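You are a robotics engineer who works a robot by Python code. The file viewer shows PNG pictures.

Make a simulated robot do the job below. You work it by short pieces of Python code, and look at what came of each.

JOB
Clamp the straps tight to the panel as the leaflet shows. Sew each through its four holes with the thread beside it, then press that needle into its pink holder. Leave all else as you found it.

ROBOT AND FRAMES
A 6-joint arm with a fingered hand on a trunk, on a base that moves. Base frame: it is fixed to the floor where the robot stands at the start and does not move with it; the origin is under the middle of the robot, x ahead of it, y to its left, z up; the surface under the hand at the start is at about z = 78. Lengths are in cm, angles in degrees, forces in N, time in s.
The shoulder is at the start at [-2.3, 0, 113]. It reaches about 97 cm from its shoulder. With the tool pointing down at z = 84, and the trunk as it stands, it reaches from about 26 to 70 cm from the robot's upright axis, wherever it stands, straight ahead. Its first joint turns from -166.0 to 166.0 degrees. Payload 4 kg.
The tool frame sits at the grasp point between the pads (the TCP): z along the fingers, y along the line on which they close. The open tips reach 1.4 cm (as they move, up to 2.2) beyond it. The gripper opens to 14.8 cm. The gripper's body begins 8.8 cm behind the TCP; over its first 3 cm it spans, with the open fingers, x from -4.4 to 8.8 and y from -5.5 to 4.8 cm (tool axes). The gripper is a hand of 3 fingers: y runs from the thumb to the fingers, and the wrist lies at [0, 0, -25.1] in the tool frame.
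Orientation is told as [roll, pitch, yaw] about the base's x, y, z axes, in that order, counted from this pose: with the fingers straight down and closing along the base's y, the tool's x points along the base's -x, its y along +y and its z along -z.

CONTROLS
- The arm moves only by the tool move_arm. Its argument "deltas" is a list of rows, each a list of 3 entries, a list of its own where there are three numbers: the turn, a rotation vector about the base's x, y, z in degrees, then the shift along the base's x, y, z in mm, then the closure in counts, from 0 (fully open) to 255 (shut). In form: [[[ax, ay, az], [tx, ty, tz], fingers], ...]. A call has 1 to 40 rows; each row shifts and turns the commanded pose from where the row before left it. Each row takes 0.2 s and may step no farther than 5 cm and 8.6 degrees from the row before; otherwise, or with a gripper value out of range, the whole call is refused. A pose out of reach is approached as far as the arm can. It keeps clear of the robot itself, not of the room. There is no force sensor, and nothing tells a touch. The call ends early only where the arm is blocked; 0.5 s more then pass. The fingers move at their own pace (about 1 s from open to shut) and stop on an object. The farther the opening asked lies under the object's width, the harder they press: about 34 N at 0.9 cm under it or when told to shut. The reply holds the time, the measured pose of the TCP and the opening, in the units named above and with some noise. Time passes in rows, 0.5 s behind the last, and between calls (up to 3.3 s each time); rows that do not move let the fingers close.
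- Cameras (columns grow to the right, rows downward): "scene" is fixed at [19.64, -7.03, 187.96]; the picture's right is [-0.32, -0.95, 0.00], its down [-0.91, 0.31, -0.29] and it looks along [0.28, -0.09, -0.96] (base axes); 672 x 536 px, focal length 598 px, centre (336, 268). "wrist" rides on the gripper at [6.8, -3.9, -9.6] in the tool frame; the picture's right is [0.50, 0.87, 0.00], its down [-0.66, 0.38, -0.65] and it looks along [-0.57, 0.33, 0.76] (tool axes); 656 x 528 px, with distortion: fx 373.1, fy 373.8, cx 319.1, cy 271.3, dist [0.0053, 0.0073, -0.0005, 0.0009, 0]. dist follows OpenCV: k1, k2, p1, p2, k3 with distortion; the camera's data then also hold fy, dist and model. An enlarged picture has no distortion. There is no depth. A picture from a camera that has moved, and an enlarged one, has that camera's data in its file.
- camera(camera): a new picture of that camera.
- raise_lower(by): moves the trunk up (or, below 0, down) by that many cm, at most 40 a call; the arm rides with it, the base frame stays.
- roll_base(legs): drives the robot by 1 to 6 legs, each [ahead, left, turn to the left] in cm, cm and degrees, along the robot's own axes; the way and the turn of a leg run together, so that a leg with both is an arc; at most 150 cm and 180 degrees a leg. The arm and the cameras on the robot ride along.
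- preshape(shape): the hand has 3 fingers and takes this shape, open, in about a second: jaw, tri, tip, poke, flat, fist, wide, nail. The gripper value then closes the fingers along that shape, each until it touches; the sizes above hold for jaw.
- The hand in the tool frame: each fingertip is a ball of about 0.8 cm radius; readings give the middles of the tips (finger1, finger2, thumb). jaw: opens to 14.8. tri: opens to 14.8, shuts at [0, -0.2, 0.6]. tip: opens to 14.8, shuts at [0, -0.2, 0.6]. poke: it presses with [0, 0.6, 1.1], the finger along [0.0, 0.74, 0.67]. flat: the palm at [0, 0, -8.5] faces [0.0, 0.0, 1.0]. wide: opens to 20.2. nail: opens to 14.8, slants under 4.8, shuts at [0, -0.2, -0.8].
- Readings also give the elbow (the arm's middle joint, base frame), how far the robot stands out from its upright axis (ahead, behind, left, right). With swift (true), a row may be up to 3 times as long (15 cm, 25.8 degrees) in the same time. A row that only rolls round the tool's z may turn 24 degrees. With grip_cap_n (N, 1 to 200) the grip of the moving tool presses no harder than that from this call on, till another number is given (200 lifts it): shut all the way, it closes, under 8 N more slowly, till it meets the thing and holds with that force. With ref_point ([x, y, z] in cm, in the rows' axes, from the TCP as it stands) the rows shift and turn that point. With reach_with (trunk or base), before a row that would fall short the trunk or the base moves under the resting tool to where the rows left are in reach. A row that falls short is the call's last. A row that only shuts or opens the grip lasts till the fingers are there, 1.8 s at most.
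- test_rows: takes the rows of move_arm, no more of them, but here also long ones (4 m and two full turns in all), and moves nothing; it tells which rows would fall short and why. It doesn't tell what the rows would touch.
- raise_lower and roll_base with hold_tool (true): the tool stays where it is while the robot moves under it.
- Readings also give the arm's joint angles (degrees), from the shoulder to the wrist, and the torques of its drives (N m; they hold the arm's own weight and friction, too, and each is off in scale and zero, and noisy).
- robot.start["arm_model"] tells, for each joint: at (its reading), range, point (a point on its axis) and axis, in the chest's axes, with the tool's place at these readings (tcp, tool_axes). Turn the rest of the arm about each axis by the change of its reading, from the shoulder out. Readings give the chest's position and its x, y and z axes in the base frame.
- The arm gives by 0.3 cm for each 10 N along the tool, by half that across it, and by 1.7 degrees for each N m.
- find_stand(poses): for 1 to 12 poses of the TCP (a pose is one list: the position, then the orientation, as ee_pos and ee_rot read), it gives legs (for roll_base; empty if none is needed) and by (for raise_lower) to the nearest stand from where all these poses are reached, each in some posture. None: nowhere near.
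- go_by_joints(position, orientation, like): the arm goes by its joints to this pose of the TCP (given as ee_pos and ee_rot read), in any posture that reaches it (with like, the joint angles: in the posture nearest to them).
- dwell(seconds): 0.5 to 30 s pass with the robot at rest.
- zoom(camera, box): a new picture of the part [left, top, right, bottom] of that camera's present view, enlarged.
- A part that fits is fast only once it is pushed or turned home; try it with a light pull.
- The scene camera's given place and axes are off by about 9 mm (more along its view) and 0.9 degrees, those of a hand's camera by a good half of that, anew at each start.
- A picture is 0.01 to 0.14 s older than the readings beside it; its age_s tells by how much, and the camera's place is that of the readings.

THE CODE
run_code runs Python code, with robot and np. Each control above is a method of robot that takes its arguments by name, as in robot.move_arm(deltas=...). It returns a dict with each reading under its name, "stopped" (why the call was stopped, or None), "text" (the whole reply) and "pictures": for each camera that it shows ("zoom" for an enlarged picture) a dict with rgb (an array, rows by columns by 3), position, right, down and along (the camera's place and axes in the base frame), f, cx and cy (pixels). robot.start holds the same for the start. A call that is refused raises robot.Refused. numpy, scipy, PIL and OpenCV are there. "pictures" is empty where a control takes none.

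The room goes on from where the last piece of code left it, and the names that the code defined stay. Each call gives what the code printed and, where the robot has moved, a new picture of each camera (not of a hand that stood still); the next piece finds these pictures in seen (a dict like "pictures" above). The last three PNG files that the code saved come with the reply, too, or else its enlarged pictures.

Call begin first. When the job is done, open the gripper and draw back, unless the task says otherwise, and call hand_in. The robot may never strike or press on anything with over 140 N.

Request:
begin()

```text
The code runs in /workdir/runs/start0.
t: 0.0
ee_pos: [28.88, -29.64, 101.52]
ee_rot: [0.0, 0.0, 0.0]
grip_width: 14.77
shape: jaw
fingertips: [[7.11, 4.13, 0.61], [-7.09, 4.07, 0.6], [0.07, -8.23, 0.54]]
joint angles: [45.4, 12.9, 0.0, 115.0, 7.1, 47.2, -140.1]
joint torques: [0.2, -14.54, -0.6, -4.34, 0.03, -0.22, -0.12]
elbow: [10.6, -8.85, 147.28]
trunk travel left (down, up): [-27.9, 3.8]
robot x, y, heading: [-0.2, -0.14, -0.1]
stands out: [37.2, 27.5, 35.7, 38.8]
chest position: [-5.24, 0.01, 113.41]
chest axes: [[0.9918, 0.0, -0.1274], [0.0, 1.0, 0.0], [0.1274, 0.0, 0.9918]]
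at 0 s; pictures: scene, wrist
```

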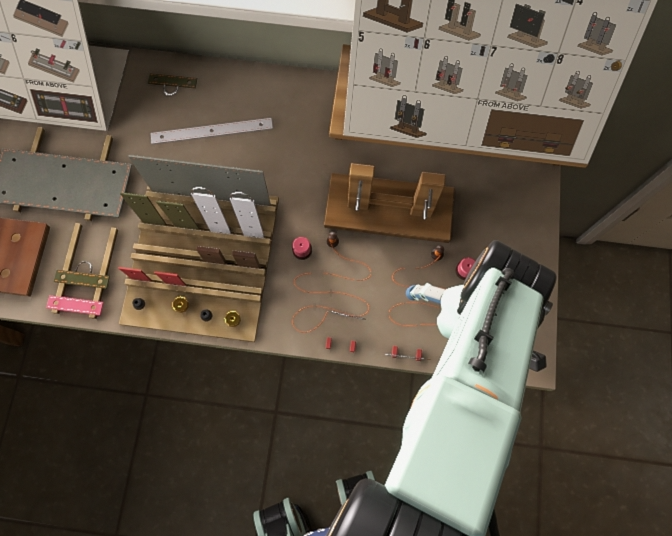

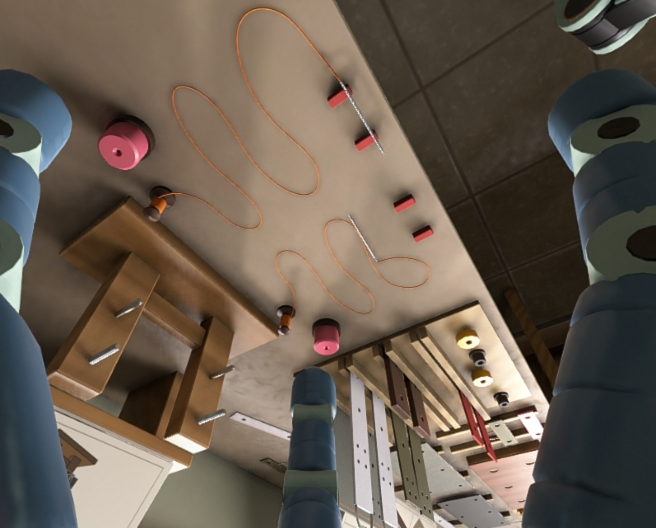

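```python
from PIL import Image
import json
print(robot.start.keys())
print(robot.start['arm_model'])
print({k:v for k,v in robot.start['pictures']['scene'].items() if k!='rgb'})
print({k:v for k,v in robot.start['pictures']['wrist'].items() if k!='rgb'})
r=robot.zoom(camera='scene',box=[335,0,665,180])
r=robot.zoom(camera='scene',box=[110,140,290,350])
r=robot.zoom(camera='scene',box=[280,150,490,380])
```

```text
dict_keys(['stopped', 'text', 't', 'ee_pos', 'ee_rot', 'grip_width', 'shape', 'fingertips', 'joint angles', 'joint torques', 'elbow', 'trunk travel left (down, up)', 'robot x, y, heading', 'stands out', 'chest position', 'chest axes', 'pictures', 'arm_model'])
{'at': [45.44, 12.92, 0.0, 114.97, 7.12, 47.17, -140.06], 'range': [[-164.0, 164.0], [-84.0, 118.0], [0.0, 0.0], [2.0, 147.0], [-164.0, 164.0], [-115.0, 115.0], [-172.0, 172.0]], 'point': [[3.0, 0.0, -16.75], [3.0, 0.0, 0.0], [4.76, -1.79, 10.95], [11.47, -8.61, 35.64], [19.24, -16.49, 31.85], [32.25, -29.7, 17.41], [33.14, -29.7, 10.47]], 'axis': [[0.0, 0.0, -1.0], [0.7125, 0.7016, 0.0], [0.0, 0.0, 0.0], [0.7125, 0.7016, 0.0], [0.5537, -0.5623, -0.6142], [0.7605, 0.642, 0.0978], [0.1276, 0.0, -0.9918]], 'slides': [False, False, False, False, False, False, False], 'tcp': [35.45, -29.7, -7.45], 'tool_axes': [[-0.9918, 0.0, -0.1276], [0.0, 1.0, 0.0], [0.1276, 0.0, -0.9918]]}
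{'position': array([ 19.64,  -7.03, 187.96]), 'right': array([-0.3236, -0.9462,  0.    ]), 'down': array([-0.9052,  0.3096, -0.2912]), 'along': array([ 0.2755, -0.0942, -0.9567]), 'f': 598.4, 'cx': 336.0, 'cy': 268.0, 'age_s': 0.124}
{'position': array([ 22.21, -33.51, 111.11]), 'right': array([-5.010e-01,  8.654e-01, -3.000e-04]), 'down': array([0.6548, 0.3793, 0.6537]), 'along': array([ 0.5658,  0.3274, -0.7568]), 'f': 373.1, 'cx': 319.1, 'cy': 271.3, 'fy': 373.8, 'dist': array([ 0.0053,  0.0073, -0.0005,  0.0009,  0.    ]), 'model': 'radial', 'age_s': 0.133}
at 4 s; pictures: 002_zoom.png, 003_zoom.png, 004_zoom.png
```

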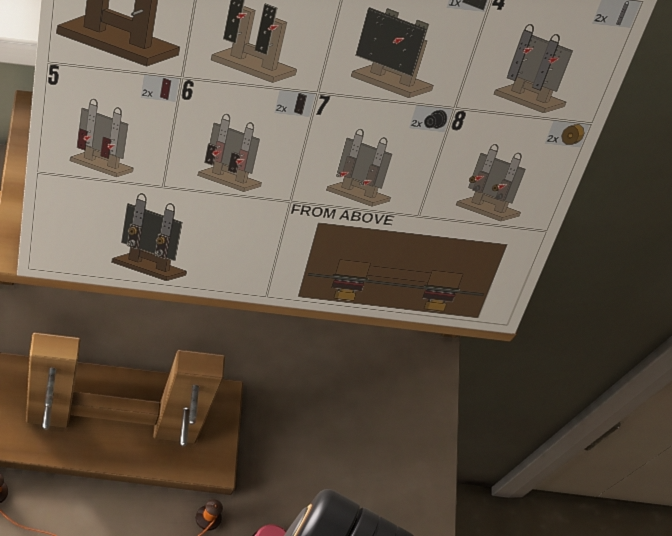

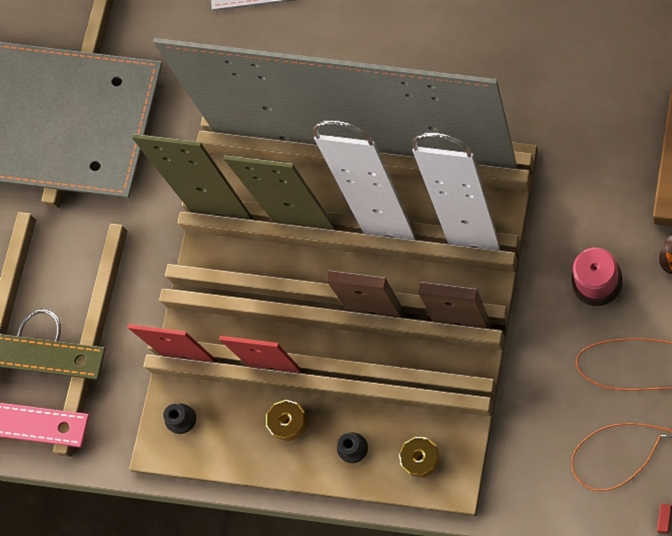

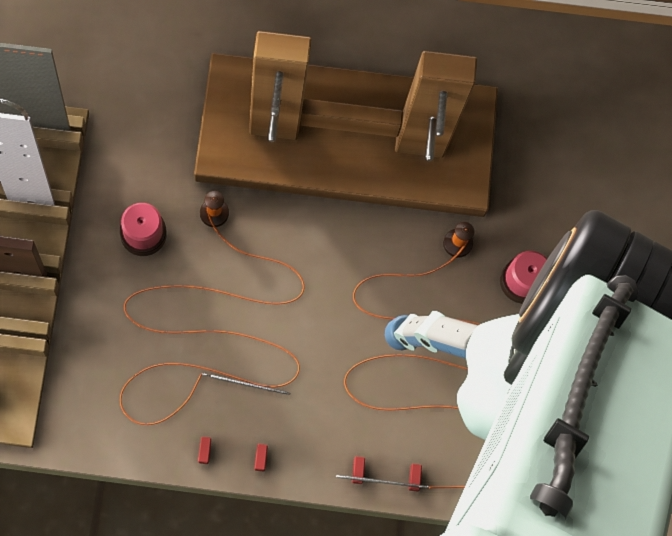

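```python
r=robot.zoom(camera='scene',box=[350,0,490,105])
r=robot.zoom(camera='scene',box=[480,0,650,120])
r=robot.zoom(camera='scene',box=[470,90,610,170])
```

```text
at 7 s; pictures: 005_zoom.png, 006_zoom.png, 007_zoom.png
```

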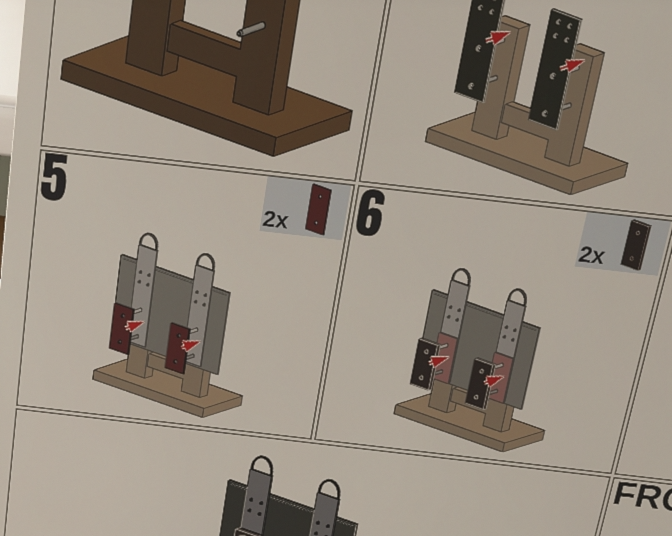

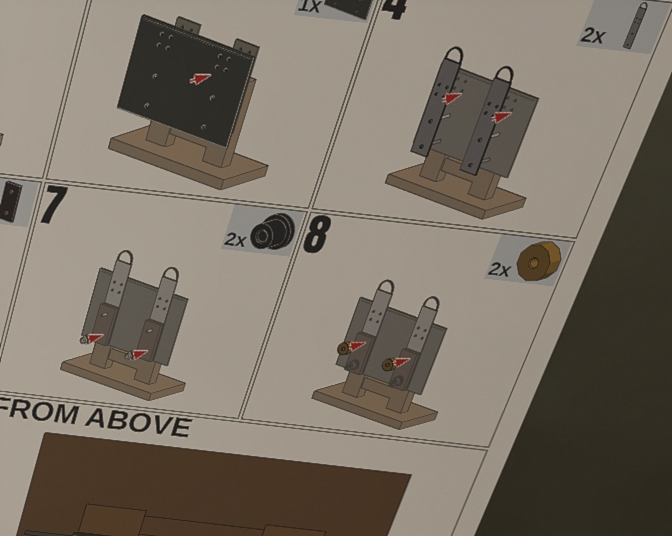

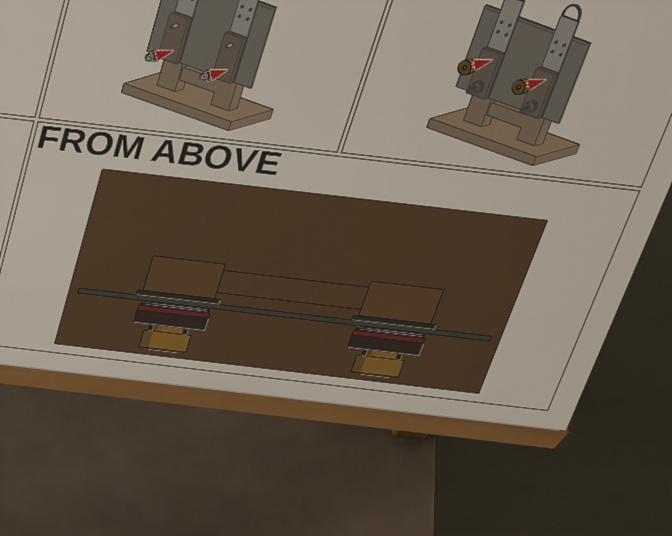

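```python
r=robot.zoom(camera='scene',box=[360,70,460,150])
r=robot.zoom(camera='scene',box=[0,0,170,140])
r=robot.zoom(camera='scene',box=[0,60,300,330])
```

```text
at 8 s; pictures: 008_zoom.png, 009_zoom.png, 010_zoom.png
```

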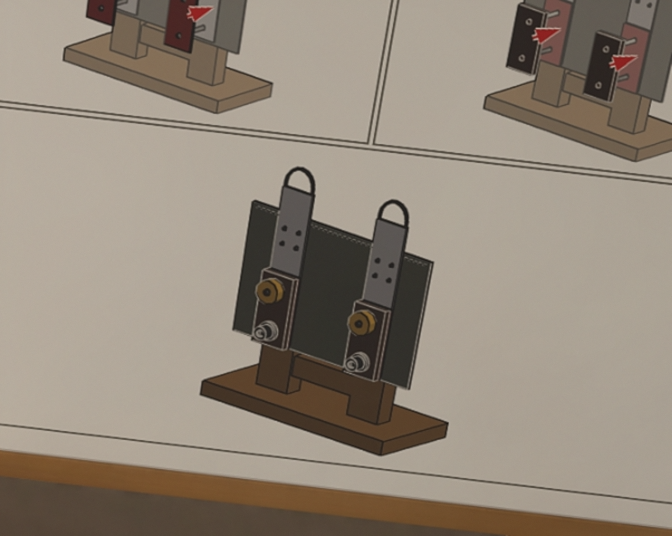

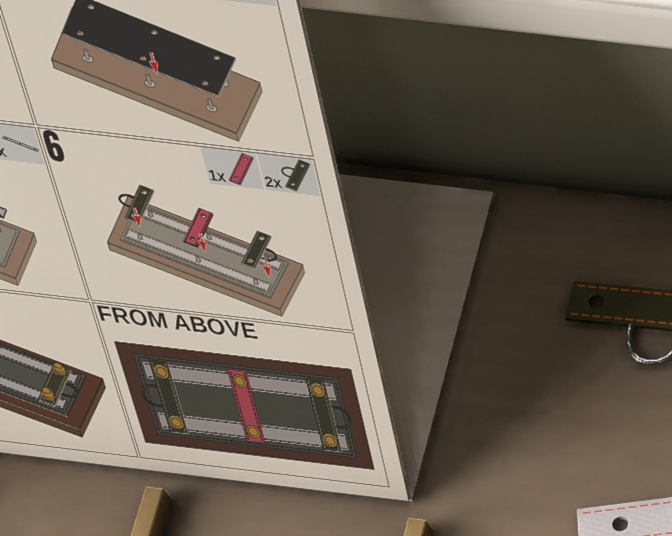

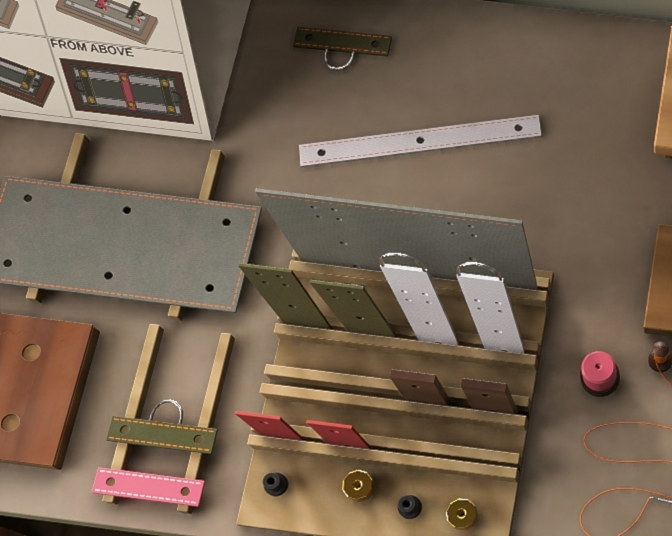

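```python
import time, cv2, os
from scipy.spatial.transform import Rotation as Rot
np.set_printoptions(precision=3,suppress=True,linewidth=160)
R0=np.diag([-1.,1,-1])
def rpy2R(r): return Rot.from_euler('xyz',r,degrees=True).as_matrix()@R0
def R2rpy(R): return Rot.from_matrix(R@R0.T).as_euler('xyz',degrees=True)
def ray(p,u,v):
    if 'dist' in p and p['dist'] is not None:
        K=np.array([[p['f'],0,p['cx']],[0,p.get('fy',p['f']),p['cy']],[0,0,1]])
        x,y=cv2.undistortPoints(np.array([[[u,v]]],float),K,np.array(p['dist'],float))[0,0]
    else:
        x=(u-p['cx'])/p['f']; y=(v-p['cy'])/p.get('fy',p['f'])
    d=x*np.array(p['right'])+y*np.array(p['down'])+np.array(p['along'])
    return np.array(p['position'],float), d/np.linalg.norm(d)
def onz(p,u,v,z):
    o,d=ray(p,u,v); return o+d*(z-o[2])/d[2]
S=robot.start['pictures']['scene']
for n,(u,v,z) in dict(jig_fl=(324,229,78),jig_fr=(450,240,78),jig_br=(453,187,80),jig_bl=(331,175,80),rack_fl=(120,324,78),rack_fr=(255,340,78),rack_br=(279,197,79),holdL=(301,245,81),holdR=(467,266,81),spoolL=(332,240,79),spoolR=(437,253,79),needleL0=(331,310,78),needleL1=(364,318,78),restL=(329,344,79),restL2=(353,346,79),restR=(395,352,79),restR2=(419,355,79),tab_fr=(555,389,78),tab_f=(0,322,78),tab_br=(560,168,78),leaf_l=(344,135,90),leaf_r=(590,165,90)).items():
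    print(n,onz(S,u,v,z))
print(os.listdir('.'))
```

```text
jig_fl [ 59.625 -18.217  78.   ]
jig_fr [ 49.513 -40.72   78.   ]
jig_br [ 59.039 -44.823  80.   ]
jig_bl [ 69.257 -22.951  80.   ]
rack_fl [54.015 23.849 78.   ]
rack_fr [42.967  0.857 78.   ]
rack_br [ 68.525 -11.851  79.   ]
holdL [ 56.883 -12.772  81.   ]
holdR [ 42.883 -40.87   81.   ]
spoolL [ 56.614 -18.857  79.   ]
spoolR [ 47.594 -37.06   79.   ]
needleL0 [ 43.797 -14.296  78.   ]
needleL1 [ 40.345 -19.651  78.   ]
restL [ 37.658 -11.834  79.   ]
restL2 [ 35.887 -15.873  79.   ]
restR [ 32.368 -22.762  79.   ]
restR2 [ 30.439 -26.708  79.   ]
tab_fr [ 16.829 -47.945  78.   ]
tab_f [61.647 44.99  78.   ]
tab_br [ 56.651 -67.594  78.   ]
leaf_l [ 71.516 -26.322  90.   ]
leaf_r [ 51.403 -66.365  90.   ]
['now.json', '.link', '.new', '.mark', '.shown', 'printed.txt', 'pics']
at 8 s; pictures: none, as the robot has not moved
```

```python
import pickle
class G: pass
st=G()
st.p=np.array(robot.start['ee_pos'],float); st.R=rpy2R(robot.start['ee_rot']); st.g=0; st.last=robot.start
CAMP=np.array([6.8,-3.9,-9.6])
W0=robot.start['pictures']['wrist']
Rc0=np.array([W0['right'],W0['down'],W0['along']]).T
CAMR=st.R.T@Rc0
print(CAMR, st.R.T@(W0['position']-st.p))
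def rows_to(p0,R0_,p1,R1,g,step=4.0,astep=7.5,n=None):
    rv=Rot.from_matrix(R1@R0_.T).as_rotvec(degrees=True); d=np.array(p1)-p0
    if n is None: n=max(1,int(np.ceil(max(np.linalg.norm(d)/step,np.linalg.norm(rv)/astep))))
    return [[list(map(float,rv/n)),list(map(float,d*10/n)),int(g)] for i in range(n)]
def brief(r):
    print('t',r['t'],'pos',r['ee_pos'],'rot',r['ee_rot'],'w',r['grip_width'],'J',r['joint angles'],'STOP' if r['stopped'] else '',r['stopped'] or '')
def test(p,R):
    r=robot.test_rows(deltas=rows_to(st.p,st.R,p,R,st.g,n=10)); print(r['text']); return r
def look_pose(campos,target,roll=0):
    # tool pose such that camera sits at campos and looks at target, picture upright (+roll)
    a=np.array(target,float)-campos; a/=np.linalg.norm(a)
    r=np.cross(a,[0,0,1.]); r/=np.linalg.norm(r); d=np.cross(a,r)
    Rc=np.array([r,d,a]).T@Rot.from_euler('z',roll,degrees=True).as_matrix()
    R=Rc@CAMR.T
    u,_,vt=np.linalg.svd(R); R=u@vt
    return np.array(campos)-R@CAMP,R
for roll in (0,180):
    p,R=look_pose(np.array([38.,-30,125]),[68,-48,112],roll)
    print(p,R2rpy(R),R[:,2])
    test(p,R)
```

```text
[[ 0.501 -0.655 -0.566]
 [ 0.865  0.379  0.327]
 [ 0.    -0.654  0.757]] [ 6.67 -3.87 -9.59]
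[ 48.076 -36.011 121.007] [-126.633   54.184   27.932] [ 0.803 -0.482  0.349]
would fall short: row 9, 10 (row 9: joint 4 at its end (1 is at the shoulder); short by 1.0 cm and 5.0 degrees; another posture of the arm reaches the last pose; with reach_with the robot looks for a place from which the rows are in reach)
fingertips at the last pose, as now bent (base frame): [[43.7, -41.7, 125.0], [51.1, -37.9, 113.5], [51.0, -29.6, 125.1]]
[ 47.841 -35.939 120.363] [ 15.41  -24.629 -64.412] [ 0.413 -0.248 -0.876]
every row is in reach
fingertips at the last pose, as now bent (base frame): [[48.8, -28.2, 117.8], [54.3, -39.9, 123.7], [41.4, -40.4, 117.8]]
at 12 s; pictures: scene, wrist
```

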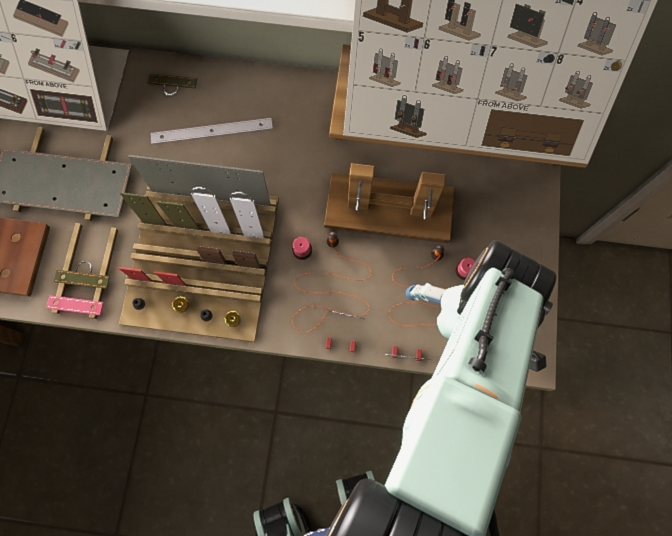

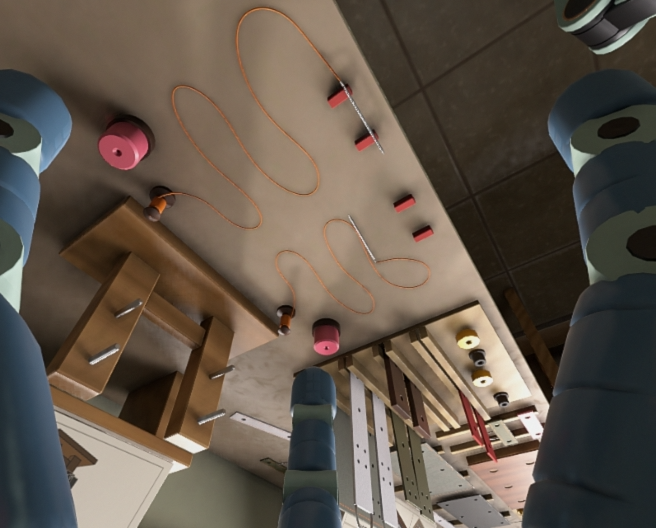

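```python
LOG=[]
def send(rows,**kw):
    r=None
    for i in range(0,len(rows),40):
        ch=rows[i:i+40]
        r=robot.move_arm(deltas=ch,**kw)
        for rv,d,g in ch:
            st.R=Rot.from_rotvec(rv,degrees=True).as_matrix()@st.R; st.p=st.p+np.array(d)/10; st.g=g
        st.last=r
        if r['stopped']:
            print('STOPPED:',r['stopped']); print(r['text'])
            st.p=np.array(r['ee_pos'],float); st.R=rpy2R(r['ee_rot'])
            raise RuntimeError('stopped')
    return r
def move(p=None,R=None,g=None,step=4.0,astep=7.5,n=None,quiet=False,**kw):
    p=st.p if p is None else np.array(p,float); R=st.R if R is None else R; g=st.g if g is None else g
    r=send(rows_to(st.p,st.R,p,R,g,step,astep,n),**kw)
    if not quiet: brief(r)
    return r
p,R=look_pose(np.array([36.,-29,123]),[68,-48,110],180)
r=move(p,R)
print(r['text']); print(st.p,R2rpy(st.R))
```

```text
t 17.3 pos [45.88, -35.31, 118.65] rot [16.3, -25.5, -64.4] w 14.77 J [40.8, 9.5, 0.0, 94.0, 14.0, 42.0, -76.6]  
t: 17.3
ee_pos: [45.88, -35.31, 118.65]
ee_rot: [16.3, -25.5, -64.4]
grip_width: 14.77
shape: jaw
fingertips: [[7.11, 4.13, 0.61], [-7.09, 4.07, 0.6], [0.07, -8.23, 0.54]]
joint angles: [40.8, 9.5, 0.0, 94.0, 14.0, 42.0, -76.6]
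joint torques: [0.54, -15.92, -0.77, -5.08, 0.2, -0.62, -0.1]
elbow: [9.88, -6.32, 147.94]
joints allow a turn about the tool's z of: [250.0, -90.0]
trunk travel left (down, up): [-27.9, 3.8]
robot x, y, heading: [-0.2, -0.14, -0.1]
stands out: [53.6, 27.5, 35.7, 41.0]
chest position: [-5.24, -0.0, 113.41]
chest axes: [[0.9918, 0.0, -0.1274], [0.0, 1.0, 0.0001], [0.1274, -0.0001, 0.9918]]
[ 45.945 -34.939 118.59 ] [ 16.099 -25.569 -64.441]
at 17 s; pictures: scene, wrist
```

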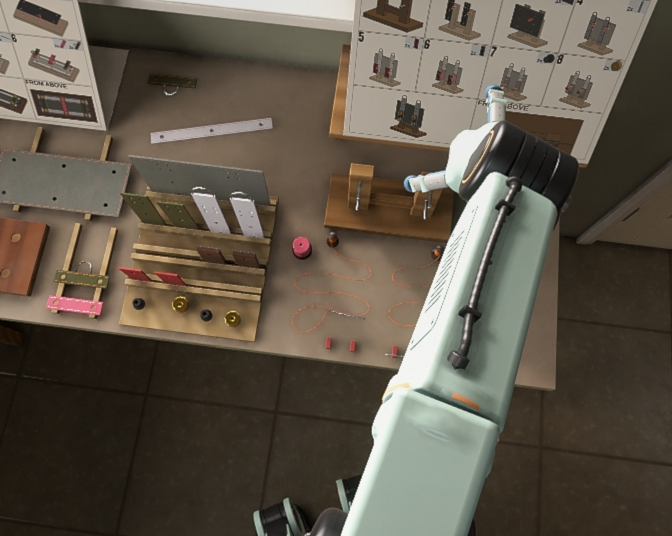

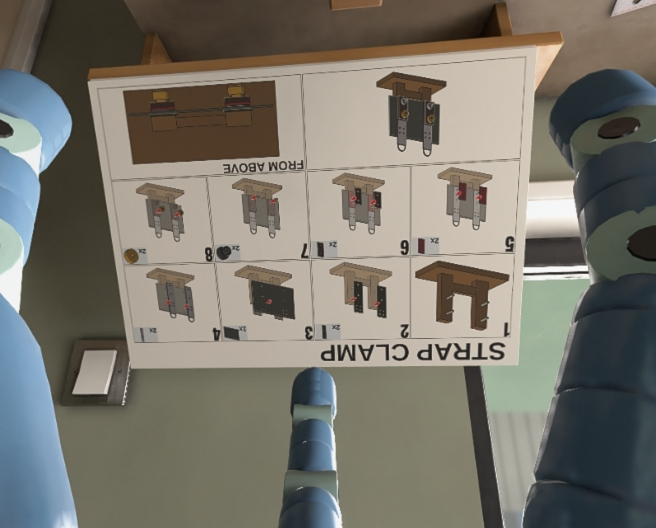

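```python
def zoom(box,cam='wrist'):
    r=robot.zoom(camera=cam,box=[float(b) for b in box]); p=r['pictures']['zoom']; p['r']={k:v for k,v in r.items() if k not in('pictures',)}
    return p
def save(img,name,rot=False):
    a=np.array(img)
    if rot: a=a[::-1,::-1]
    Image.fromarray(np.ascontiguousarray(a)).save(name)
def tile(ims,cols=2):
    h=max(i.shape[0] for i in ims); w=max(i.shape[1] for i in ims); rows=(len(ims)+cols-1)//cols
    o=np.zeros((h*rows,w*cols,3),np.uint8)
    for k,i in enumerate(ims): o[(k//cols)*h:(k//cols)*h+i.shape[0],(k%cols)*w:(k%cols)*w+i.shape[1]]=i
    return o
bs=[[405,250,525,346],[305,250,425,346],[208,252,328,348],[115,255,235,351]]
zs=[zoom(b) for b in bs]
print({k:v for k,v in zs[0].items() if k not in('rgb',)})
save(tile([z['rgb'][::-1,::-1] for z in zs]),'a.png')
bs=[[405,162,525,258],[305,165,425,261],[203,168,323,264],[105,172,225,268]]
zs=[zoom(b) for b in bs]
save(tile([z['rgb'][::-1,::-1] for z in zs]),'b.png')
bs=[[355,65,475,161],[120,60,290,196]]
zs=[zoom(b) for b in bs]
save(tile([z['rgb'][::-1,::-1] for z in zs]),'c.png')
```

```text
{'position': array([ 35.9 , -29.28, 123.16]), 'right': array([0.507, 0.862, 0.003]), 'down': array([ 0.281, -0.169,  0.945]), 'along': array([ 0.815, -0.478, -0.327]), 'f': 2052.2, 'cx': -472.2, 'cy': 117.0, 'age_s': 0.132, 'r': {'stopped': None, 'text': '5.50 times; it has an f, cx and cy of its own', '5.50 times; it has an f, cx and cy of its own': ''}}
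at 23 s; pictures: a.png, b.png, c.png
```

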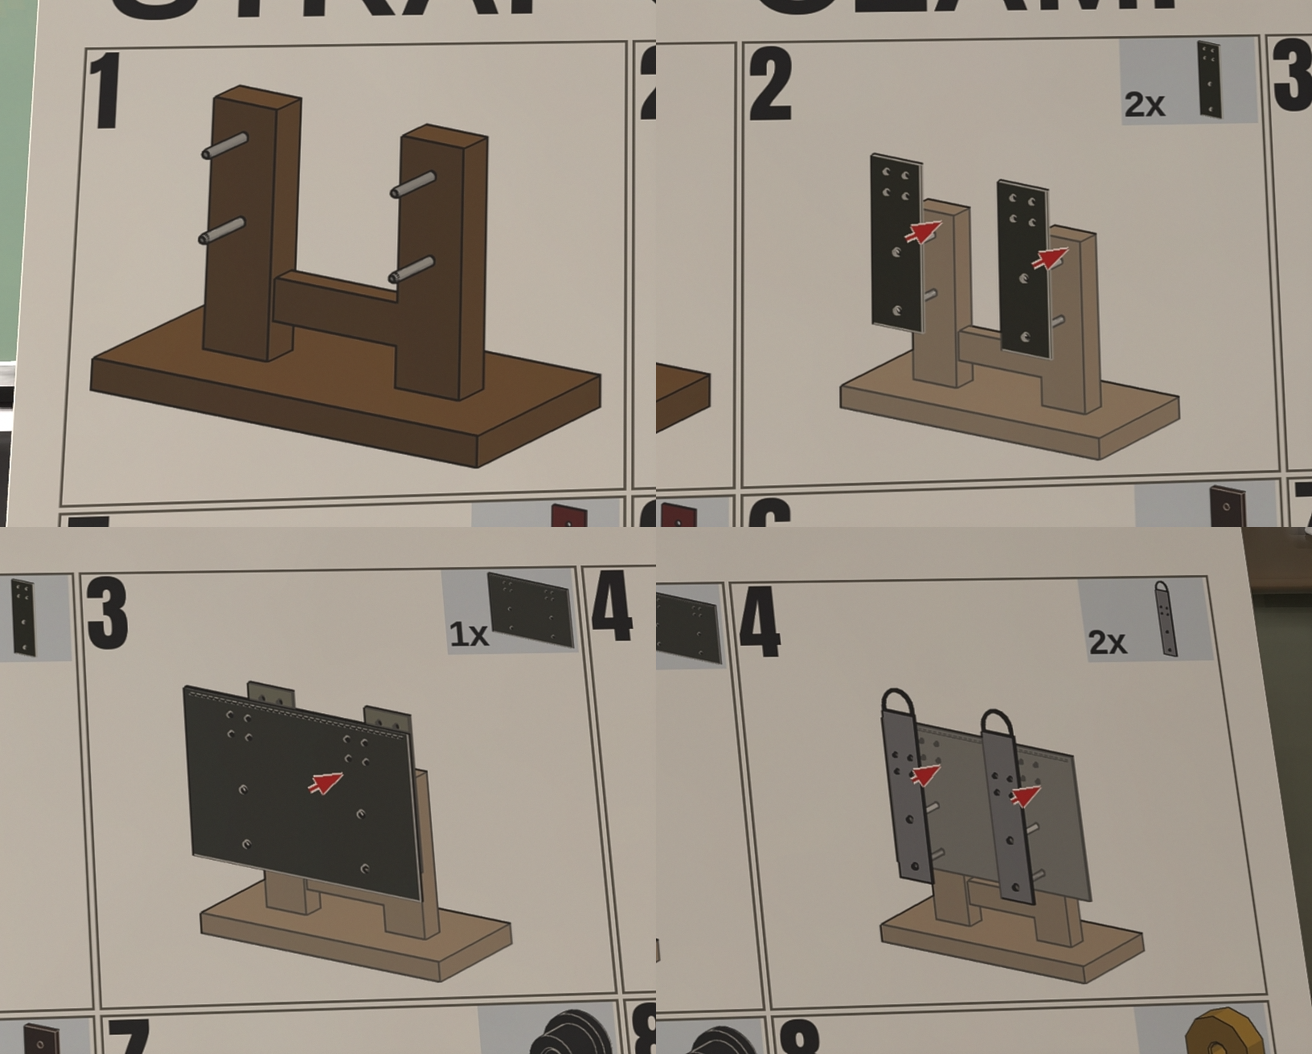

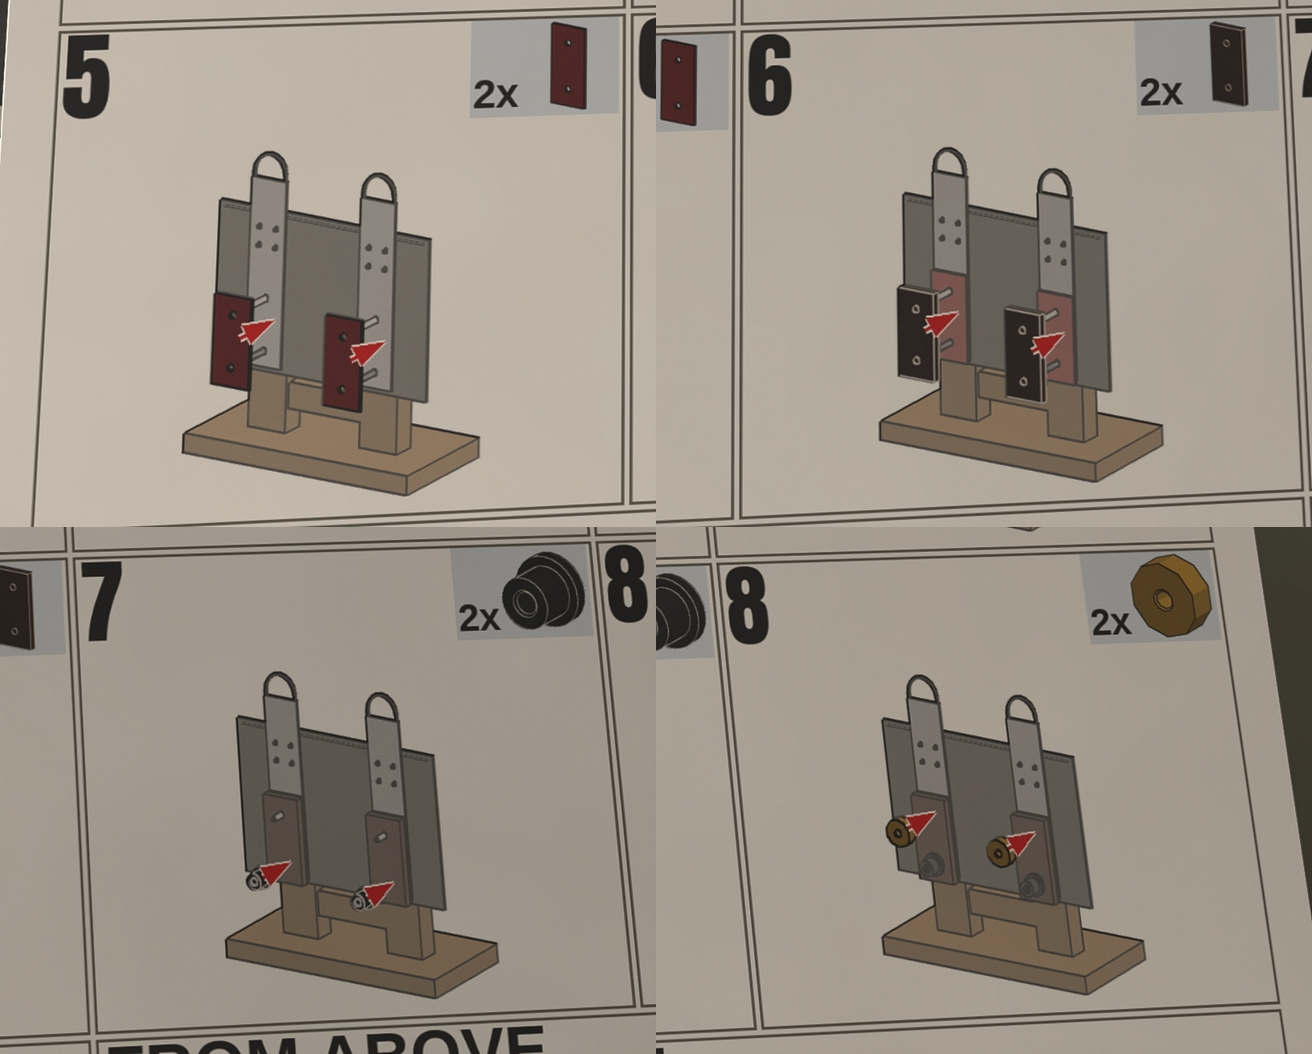

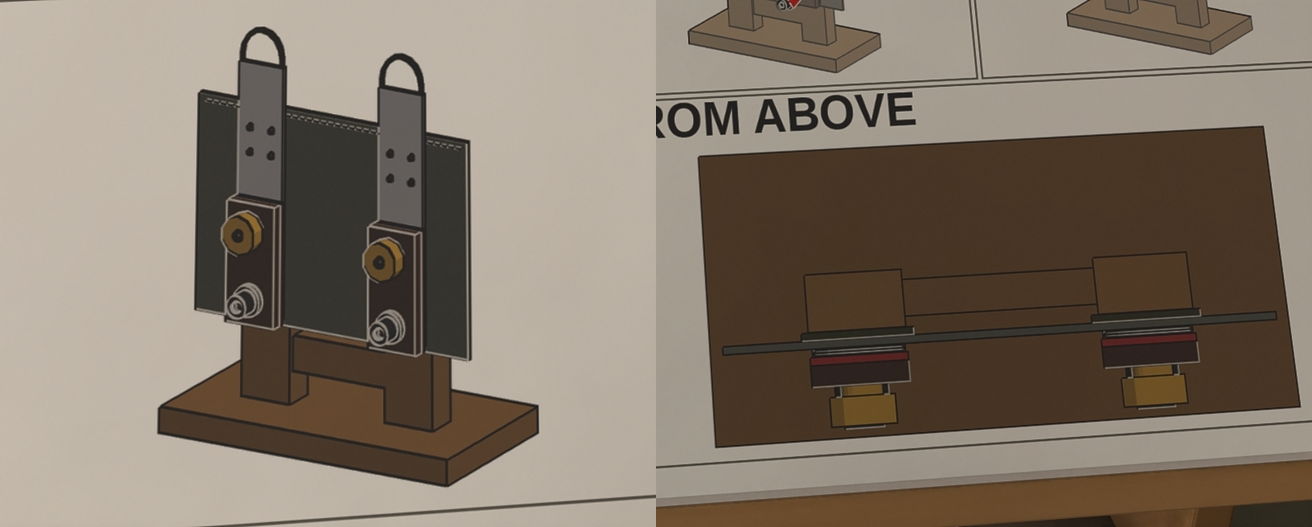

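```python
P=[];C=[]
for i in range(8):
    r=robot.dwell(seconds=0.5); P.append(r['ee_pos']+r['ee_rot']+r['joint angles'])
    print(r['ee_pos'],r['ee_rot'],r['joint angles'],r['joint torques'],r['chest position'],r['robot x, y, heading'])
for i in range(5):
    r=robot.camera(camera='wrist'); p=r['pictures']['wrist']; print(p['position'],p['along'],p['right'],r['text'])
for i in range(3):
    p=zoom([100,100,300,300]); print(p['position'],p['along'],p['right'],p['f'],p['cx'],p['cy'],p['rgb'].shape)
```

```text
[45.85, -35.3, 118.63] [16.3, -25.5, -64.4] [40.8, 9.4, 0.0, 94.2, 14.1, 41.8, -76.8] [-0.44, -15.6, -0.8, -5.22, 0.11, -0.54, -0.1] [-5.24, 0.01, 113.41] [-0.2, -0.14, -0.1]
[45.85, -35.3, 118.63] [16.3, -25.5, -64.4] [40.8, 9.4, 0.0, 94.2, 14.1, 41.8, -76.8] [-0.14, -15.44, -0.83, -5.01, 0.11, -0.54, -0.16] [-5.24, 0.01, 113.41] [-0.2, -0.14, -0.1]
[45.85, -35.3, 118.63] [16.3, -25.5, -64.4] [40.8, 9.4, 0.0, 94.2, 14.1, 41.8, -76.8] [0.16, -15.34, -1.11, -5.28, 0.15, -0.51, -0.12] [-5.24, 0.01, 113.41] [-0.2, -0.14, -0.1]
[45.85, -35.3, 118.63] [16.3, -25.5, -64.4] [40.8, 9.4, 0.0, 94.2, 14.1, 41.8, -76.8] [0.08, -15.27, -0.66, -5.32, 0.15, -0.62, -0.04] [-5.24, 0.01, 113.41] [-0.2, -0.14, -0.1]
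[45.85, -35.3, 118.63] [16.3, -25.5, -64.4] [40.8, 9.4, 0.0, 94.2, 14.1, 41.8, -76.8] [0.03, -15.68, -1.29, -5.43, 0.14, -0.62, -0.1] [-5.24, 0.01, 113.41] [-0.2, -0.14, -0.1]
[45.85, -35.3, 118.63] [16.3, -25.5, -64.4] [40.8, 9.4, 0.0, 94.2, 14.1, 41.8, -76.8] [-0.16, -15.48, -0.5, -6.1, 0.12, -0.58, -0.08] [-5.24, 0.01, 113.41] [-0.2, -0.14, -0.1]
[45.85, -35.3, 118.63] [16.3, -25.5, -64.4] [40.8, 9.4, 0.0, 94.2, 14.1, 41.8, -76.8] [0.15, -14.93, -1.12, -5.35, 0.15, -0.56, -0.07] [-5.24, 0.01, 113.41] [-0.2, -0.14, -0.1]
[45.85, -35.3, 118.63] [16.3, -25.5, -64.4] [40.8, 9.4, 0.0, 94.2, 14.1, 41.8, -76.8] [0.12, -15.45, -1.02, -5.3, 0.13, -0.51, -0.09] [-5.24, 0.01, 113.41] [-0.2, -0.14, -0.1]
[ 35.9  -29.28 123.16] [ 0.815 -0.478 -0.327] [0.507 0.862 0.003] taken
[ 35.9  -29.28 123.16] [ 0.815 -0.478 -0.327] [0.507 0.862 0.003] taken
[ 35.9  -29.28 123.16] [ 0.815 -0.478 -0.327] [0.507 0.862 0.003] taken
[ 35.9  -29.28 123.16] [ 0.815 -0.478 -0.327] [0.507 0.862 0.003] taken
[ 35.9  -29.28 123.16] [ 0.815 -0.478 -0.327] [0.507 0.862 0.003] taken
[ 35.9  -29.28 123.16] [ 0.815 -0.478 -0.327] [0.507 0.862 0.003] 987.5 642.8 451.4 (527, 656, 3)
[ 35.9  -29.28 123.16] [ 0.815 -0.478 -0.327] [0.507 0.862 0.003] 987.5 642.8 451.4 (527, 656, 3)
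[ 35.9  -29.28 123.16] [ 0.815 -0.478 -0.327] [0.507 0.862 0.003] 987.5 642.8 451.4 (527, 656, 3)
at 32 s; pictures: scene, wrist, 039_zoom.png, 040_zoom.png, 041_zoom.png
```

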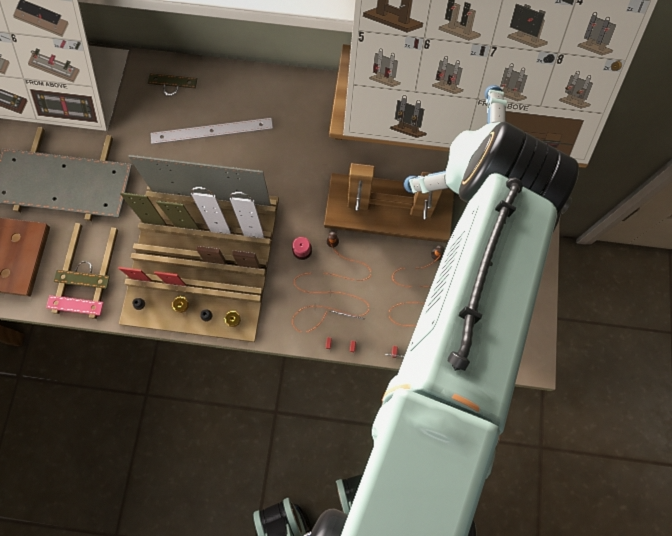

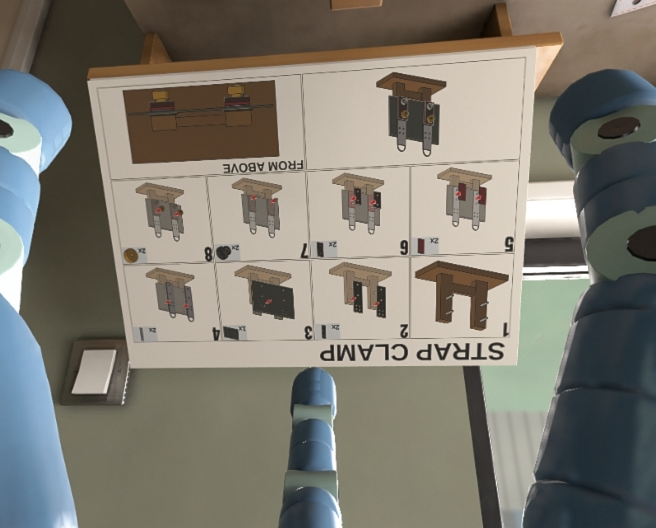

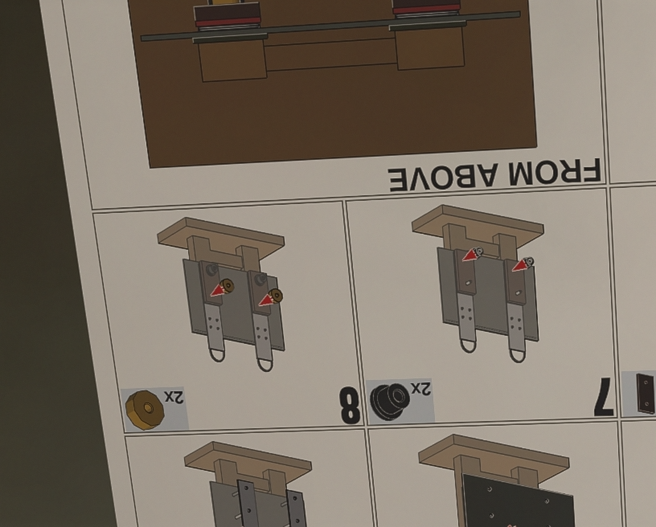

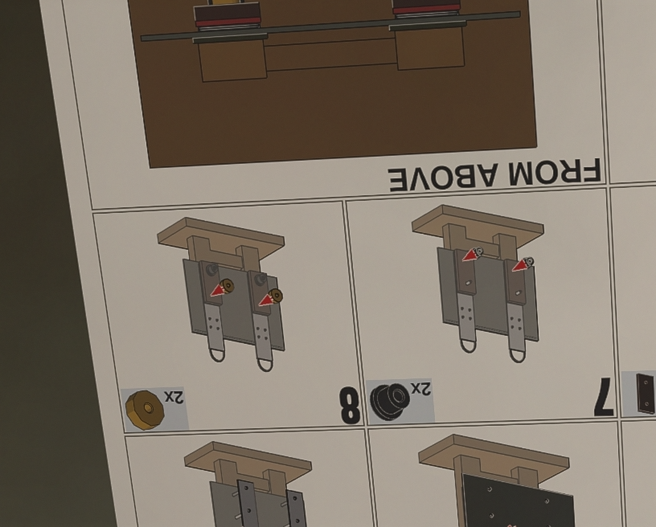

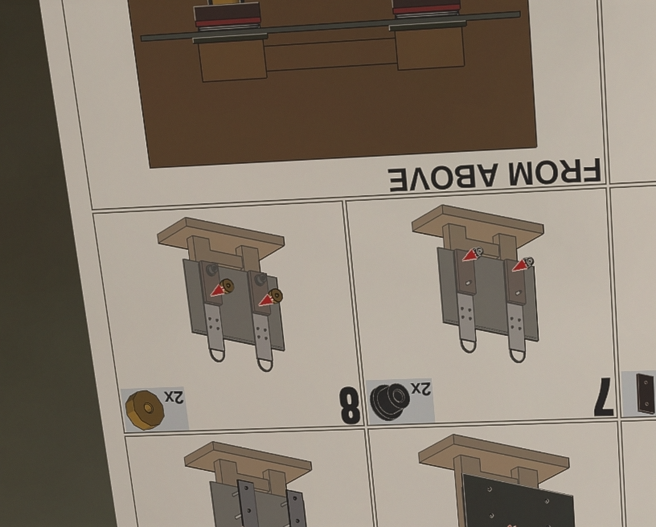

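```python
def Rz(a): return Rot.from_euler('z',a,degrees=True).as_matrix()
def Ry(a): return Rot.from_euler('y',a,degrees=True).as_matrix()
def Rx(a): return Rot.from_euler('x',a,degrees=True).as_matrix()
VIEWS=[]
def snap(tag=''):
    r=robot.dwell(seconds=0.5)
    p=robot.camera(camera='wrist')['pictures']['wrist']
    p['ee']=(np.array(r['ee_pos']),rpy2R(r['ee_rot'])); p['cmd']=(st.p.copy(),st.R.copy()); p['J']=r['joint angles']; p['tag']=tag; p['tips']=np.array(r['fingertips']); p['base']=r['robot x, y, heading']; p['w']=r['grip_width']
    VIEWS.append(p); st.last=r
    return p
move([48,-22,115],rpy2R([0,0,-120]))
move([48,-22,112],rpy2R([0,0,-200]))
R=Rot.from_rotvec(np.array([0.416,0.909,0])*15,degrees=True).as_matrix()@rpy2R([0,0,-225])
move([48,-22,112],R)
p=snap('robot'); save(p['rgb'],'a.png',True)
print(st.last['text'])
```

```text
t 37.7 pos [48.08, -22.16, 115.19] rot [-0.2, 0.1, -120.0] w 14.77 J [25.4, 20.8, 0.0, 75.9, 3.3, 76.9, 4.0]  
t 40.3 pos [48.11, -22.1, 111.88] rot [0.0, -0.3, 160.1] w 14.77 J [25.1, 21.5, 0.0, 80.0, 3.2, 72.0, 83.9]  
t 41.6 pos [48.17, -22.05, 112.2] rot [5.4, -13.7, 134.4] w 14.77 J [25.0, 33.0, 0.0, 61.6, 2.7, 93.6, 109.5]  
t: 42.1
ee_pos: [48.16, -22.03, 112.18]
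ee_rot: [5.3, -13.8, 134.6]
grip_width: 14.77
shape: jaw
fingertips: [[7.11, 4.13, 0.61], [-7.09, 4.07, 0.6], [0.07, -8.23, 0.54]]
joint angles: [25.0, 33.0, 0.0, 61.6, 2.7, 93.5, 109.4]
joint torques: [-0.14, -22.61, -0.89, -4.96, 0.07, 0.01, -0.09]
elbow: [22.63, -10.08, 139.34]
trunk travel left (down, up): [-27.9, 3.8]
robot x, y, heading: [-0.2, -0.14, -0.1]
stands out: [61.2, 27.5, 35.7, 31.0]
chest position: [-5.24, 0.01, 113.41]
chest axes: [[0.9918, 0.0, -0.1274], [0.0, 1.0, 0.0], [0.1274, 0.0, 0.9918]]
at 42 s; pictures: scene, wrist, a.png
```

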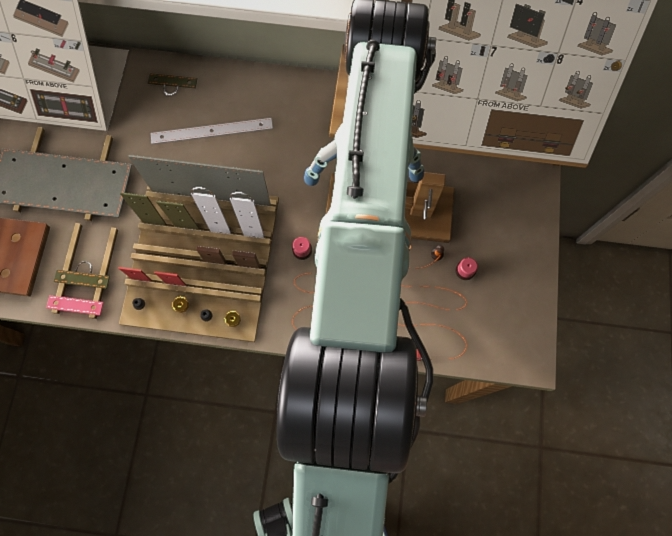

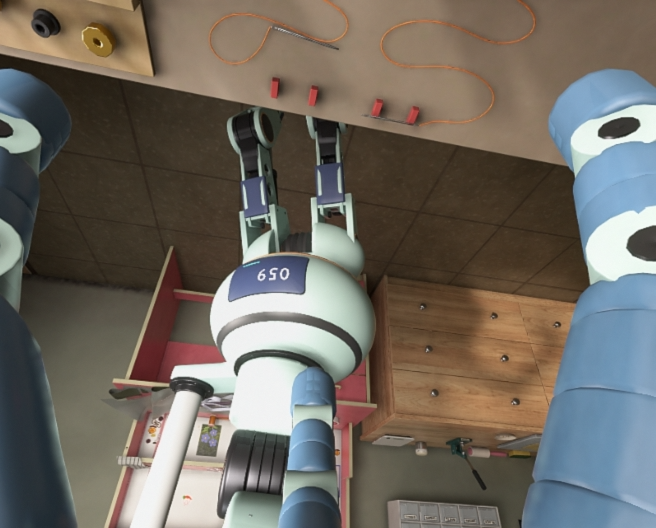

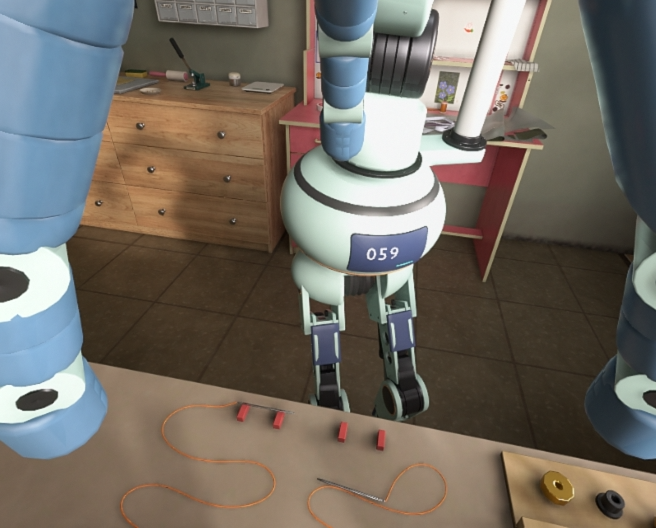

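```python
move([44,-10,112],rpy2R([0,0,-190]))
move([40,0,112],rpy2R([0,0,-90]))
r=robot.roll_base(legs=[[0,0,-24.5],[10,6,0]])
print(r['text'])
st.last=r
st.p=np.array(r['ee_pos'],float); st.R=rpy2R(r['ee_rot'])
```

```text
t 47.4 pos [44.06, -9.82, 111.99] rot [0.0, 0.0, 170.0] w 14.77 J [12.8, 9.4, 0.0, 97.7, 1.8, 65.7, 86.5]  
t 50.7 pos [40.08, -0.14, 111.95] rot [0.0, -0.1, -89.9] w 14.77 J [0.2, 2.1, 0.0, 107.7, -0.1, 62.9, -0.3]  
t: 53.5
ee_pos: [47.88, -14.69, 111.95]
ee_rot: [-0.1, -0.2, -113.9]
grip_width: 14.77
shape: jaw
fingertips: [[7.11, 4.13, 0.61], [-7.09, 4.07, 0.6], [0.07, -8.23, 0.54]]
joint angles: [0.3, 2.1, 0.0, 107.7, 0.0, 63.0, -0.2]
joint torques: [-0.95, -12.78, -0.62, -4.09, -0.02, -0.18, -0.04]
elbow: [18.44, -1.27, 149.36]
trunk travel left (down, up): [-27.9, 3.8]
robot x, y, heading: [11.55, 1.7, -24.0]
stands out: [45.4, 27.4, 35.8, 26.0]
chest position: [6.62, 3.79, 113.43]
chest axes: [[0.9067, -0.4019, -0.1281], [0.4052, 0.9142, -0.0005], [0.1173, -0.0515, 0.9918]]
at 54 s; pictures: scene, wrist
```

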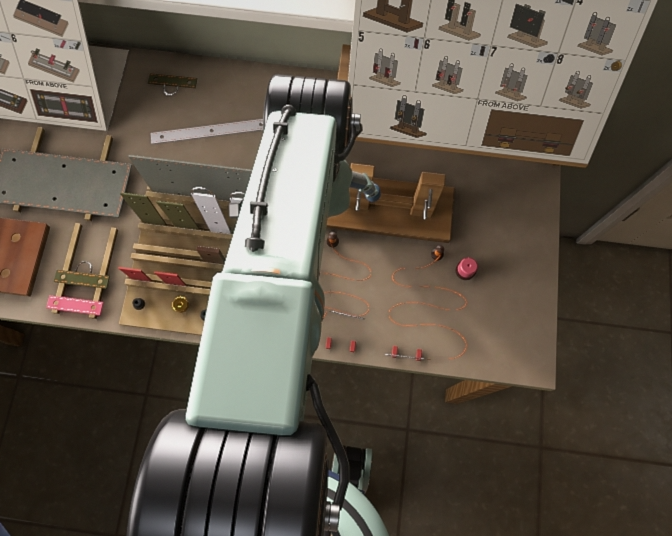

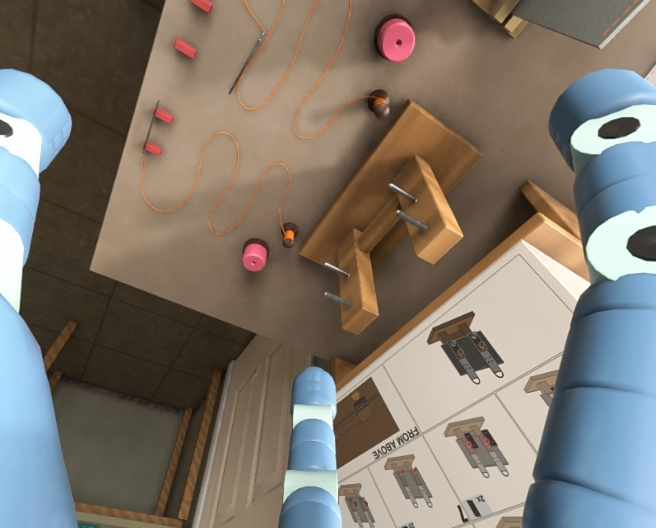

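```python
RW=Rz(-24.5)
def w2b(p): return RW@np.array(p,float)
def b2w(p): return RW.T@np.array(p,float)
def tri(obs):
    A=np.zeros((3,3));b=np.zeros(3);rs=[]
    for p,u,v in obs:
        o,d=ray(p,u,v); M=np.eye(3)-np.outer(d,d); A+=M;b+=M@o; rs.append((o,d))
    x=np.linalg.solve(A,b)
    return x,[float(np.round(np.linalg.norm(np.cross(x-o,d)),3)) for o,d in rs]
Wl=dict(position=np.array([35.9,-29.28,123.16]),right=np.array([0.507,0.862,0.003]),down=np.array([0.281,-0.169,0.945]),along=np.array([0.815,-0.478,-0.327]),f=373.1,fy=373.8,cx=319.1,cy=271.3,dist=W0['dist'])
W2=seen['wrist']
for n,o in dict(leafBL=[(Wl,536,46),(S,344,135),(W2,523,240)],leafBR=[(Wl,89,80),(S,590,165)],
   postL_tfl=[(S,349,177),(W2,464,234)],postL_tfr=[(S,371,180),(W2,433,265)],
   studLU=[(S,358,197),(W2,397,211),(W0,222,412)],studLL=[(S,357,209),(W2,390,185),(W0,234,368)],
   studRU=[(S,429,205),(W2,325,293),(W0,118,347)],studRL=[(S,425,219),(W2,325,264),(W0,140,302)],
   holdL=[(S,301,244),(W2,399,42),(W0,327,342)],holdR=[(S,468,266),(W2,254,259),(W0,117,152)]).items():
    x,e=tri(o); print(n,b2w(x),e)
for uv in [(130,367),(518,364)]:
    o,d=ray(Wl,*uv); print([b2w(o+d*t) for t in (40,50,60)])
print(b2w([11.55,1.7,0]),b2w(st.p))
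```

```text
leafBL [73.466  5.348 92.505] [0.734, 1.0, 0.576]
leafBR [ 73.316 -38.821  91.125] [0.415, 0.415]
postL_tfl [64.715  3.924 96.359] [0.096, 0.096]
postL_tfr [64.505  0.239 96.589] [0.179, 0.179]
studLU [61.929  1.519 92.309] [1.068, 1.058, 0.181]
studLL [61.786  1.585 87.328] [1.015, 0.891, 0.169]
studRU [ 61.507 -10.69   92.409] [1.112, 0.979, 0.228]
studRL [ 61.289 -10.735  87.427] [0.791, 0.705, 0.256]
holdL [56.462 11.573 79.934] [1.198, 0.876, 0.374]
holdR [ 55.313 -20.062  80.769] [0.849, 0.864, 0.524]
[array([ 78.576, -32.987, 120.142]), array([ 87.017, -38.295, 119.388]), array([ 95.459, -43.603, 118.633])]
[array([ 81.93 ,   2.806, 119.996]), array([ 91.21 ,   6.447, 119.205]), array([100.491,  10.087, 118.414])]
[9.805 6.337 0.   ] [ 49.661   6.488 111.95 ]
at 54 s; pictures: none, as the robot has not moved
```

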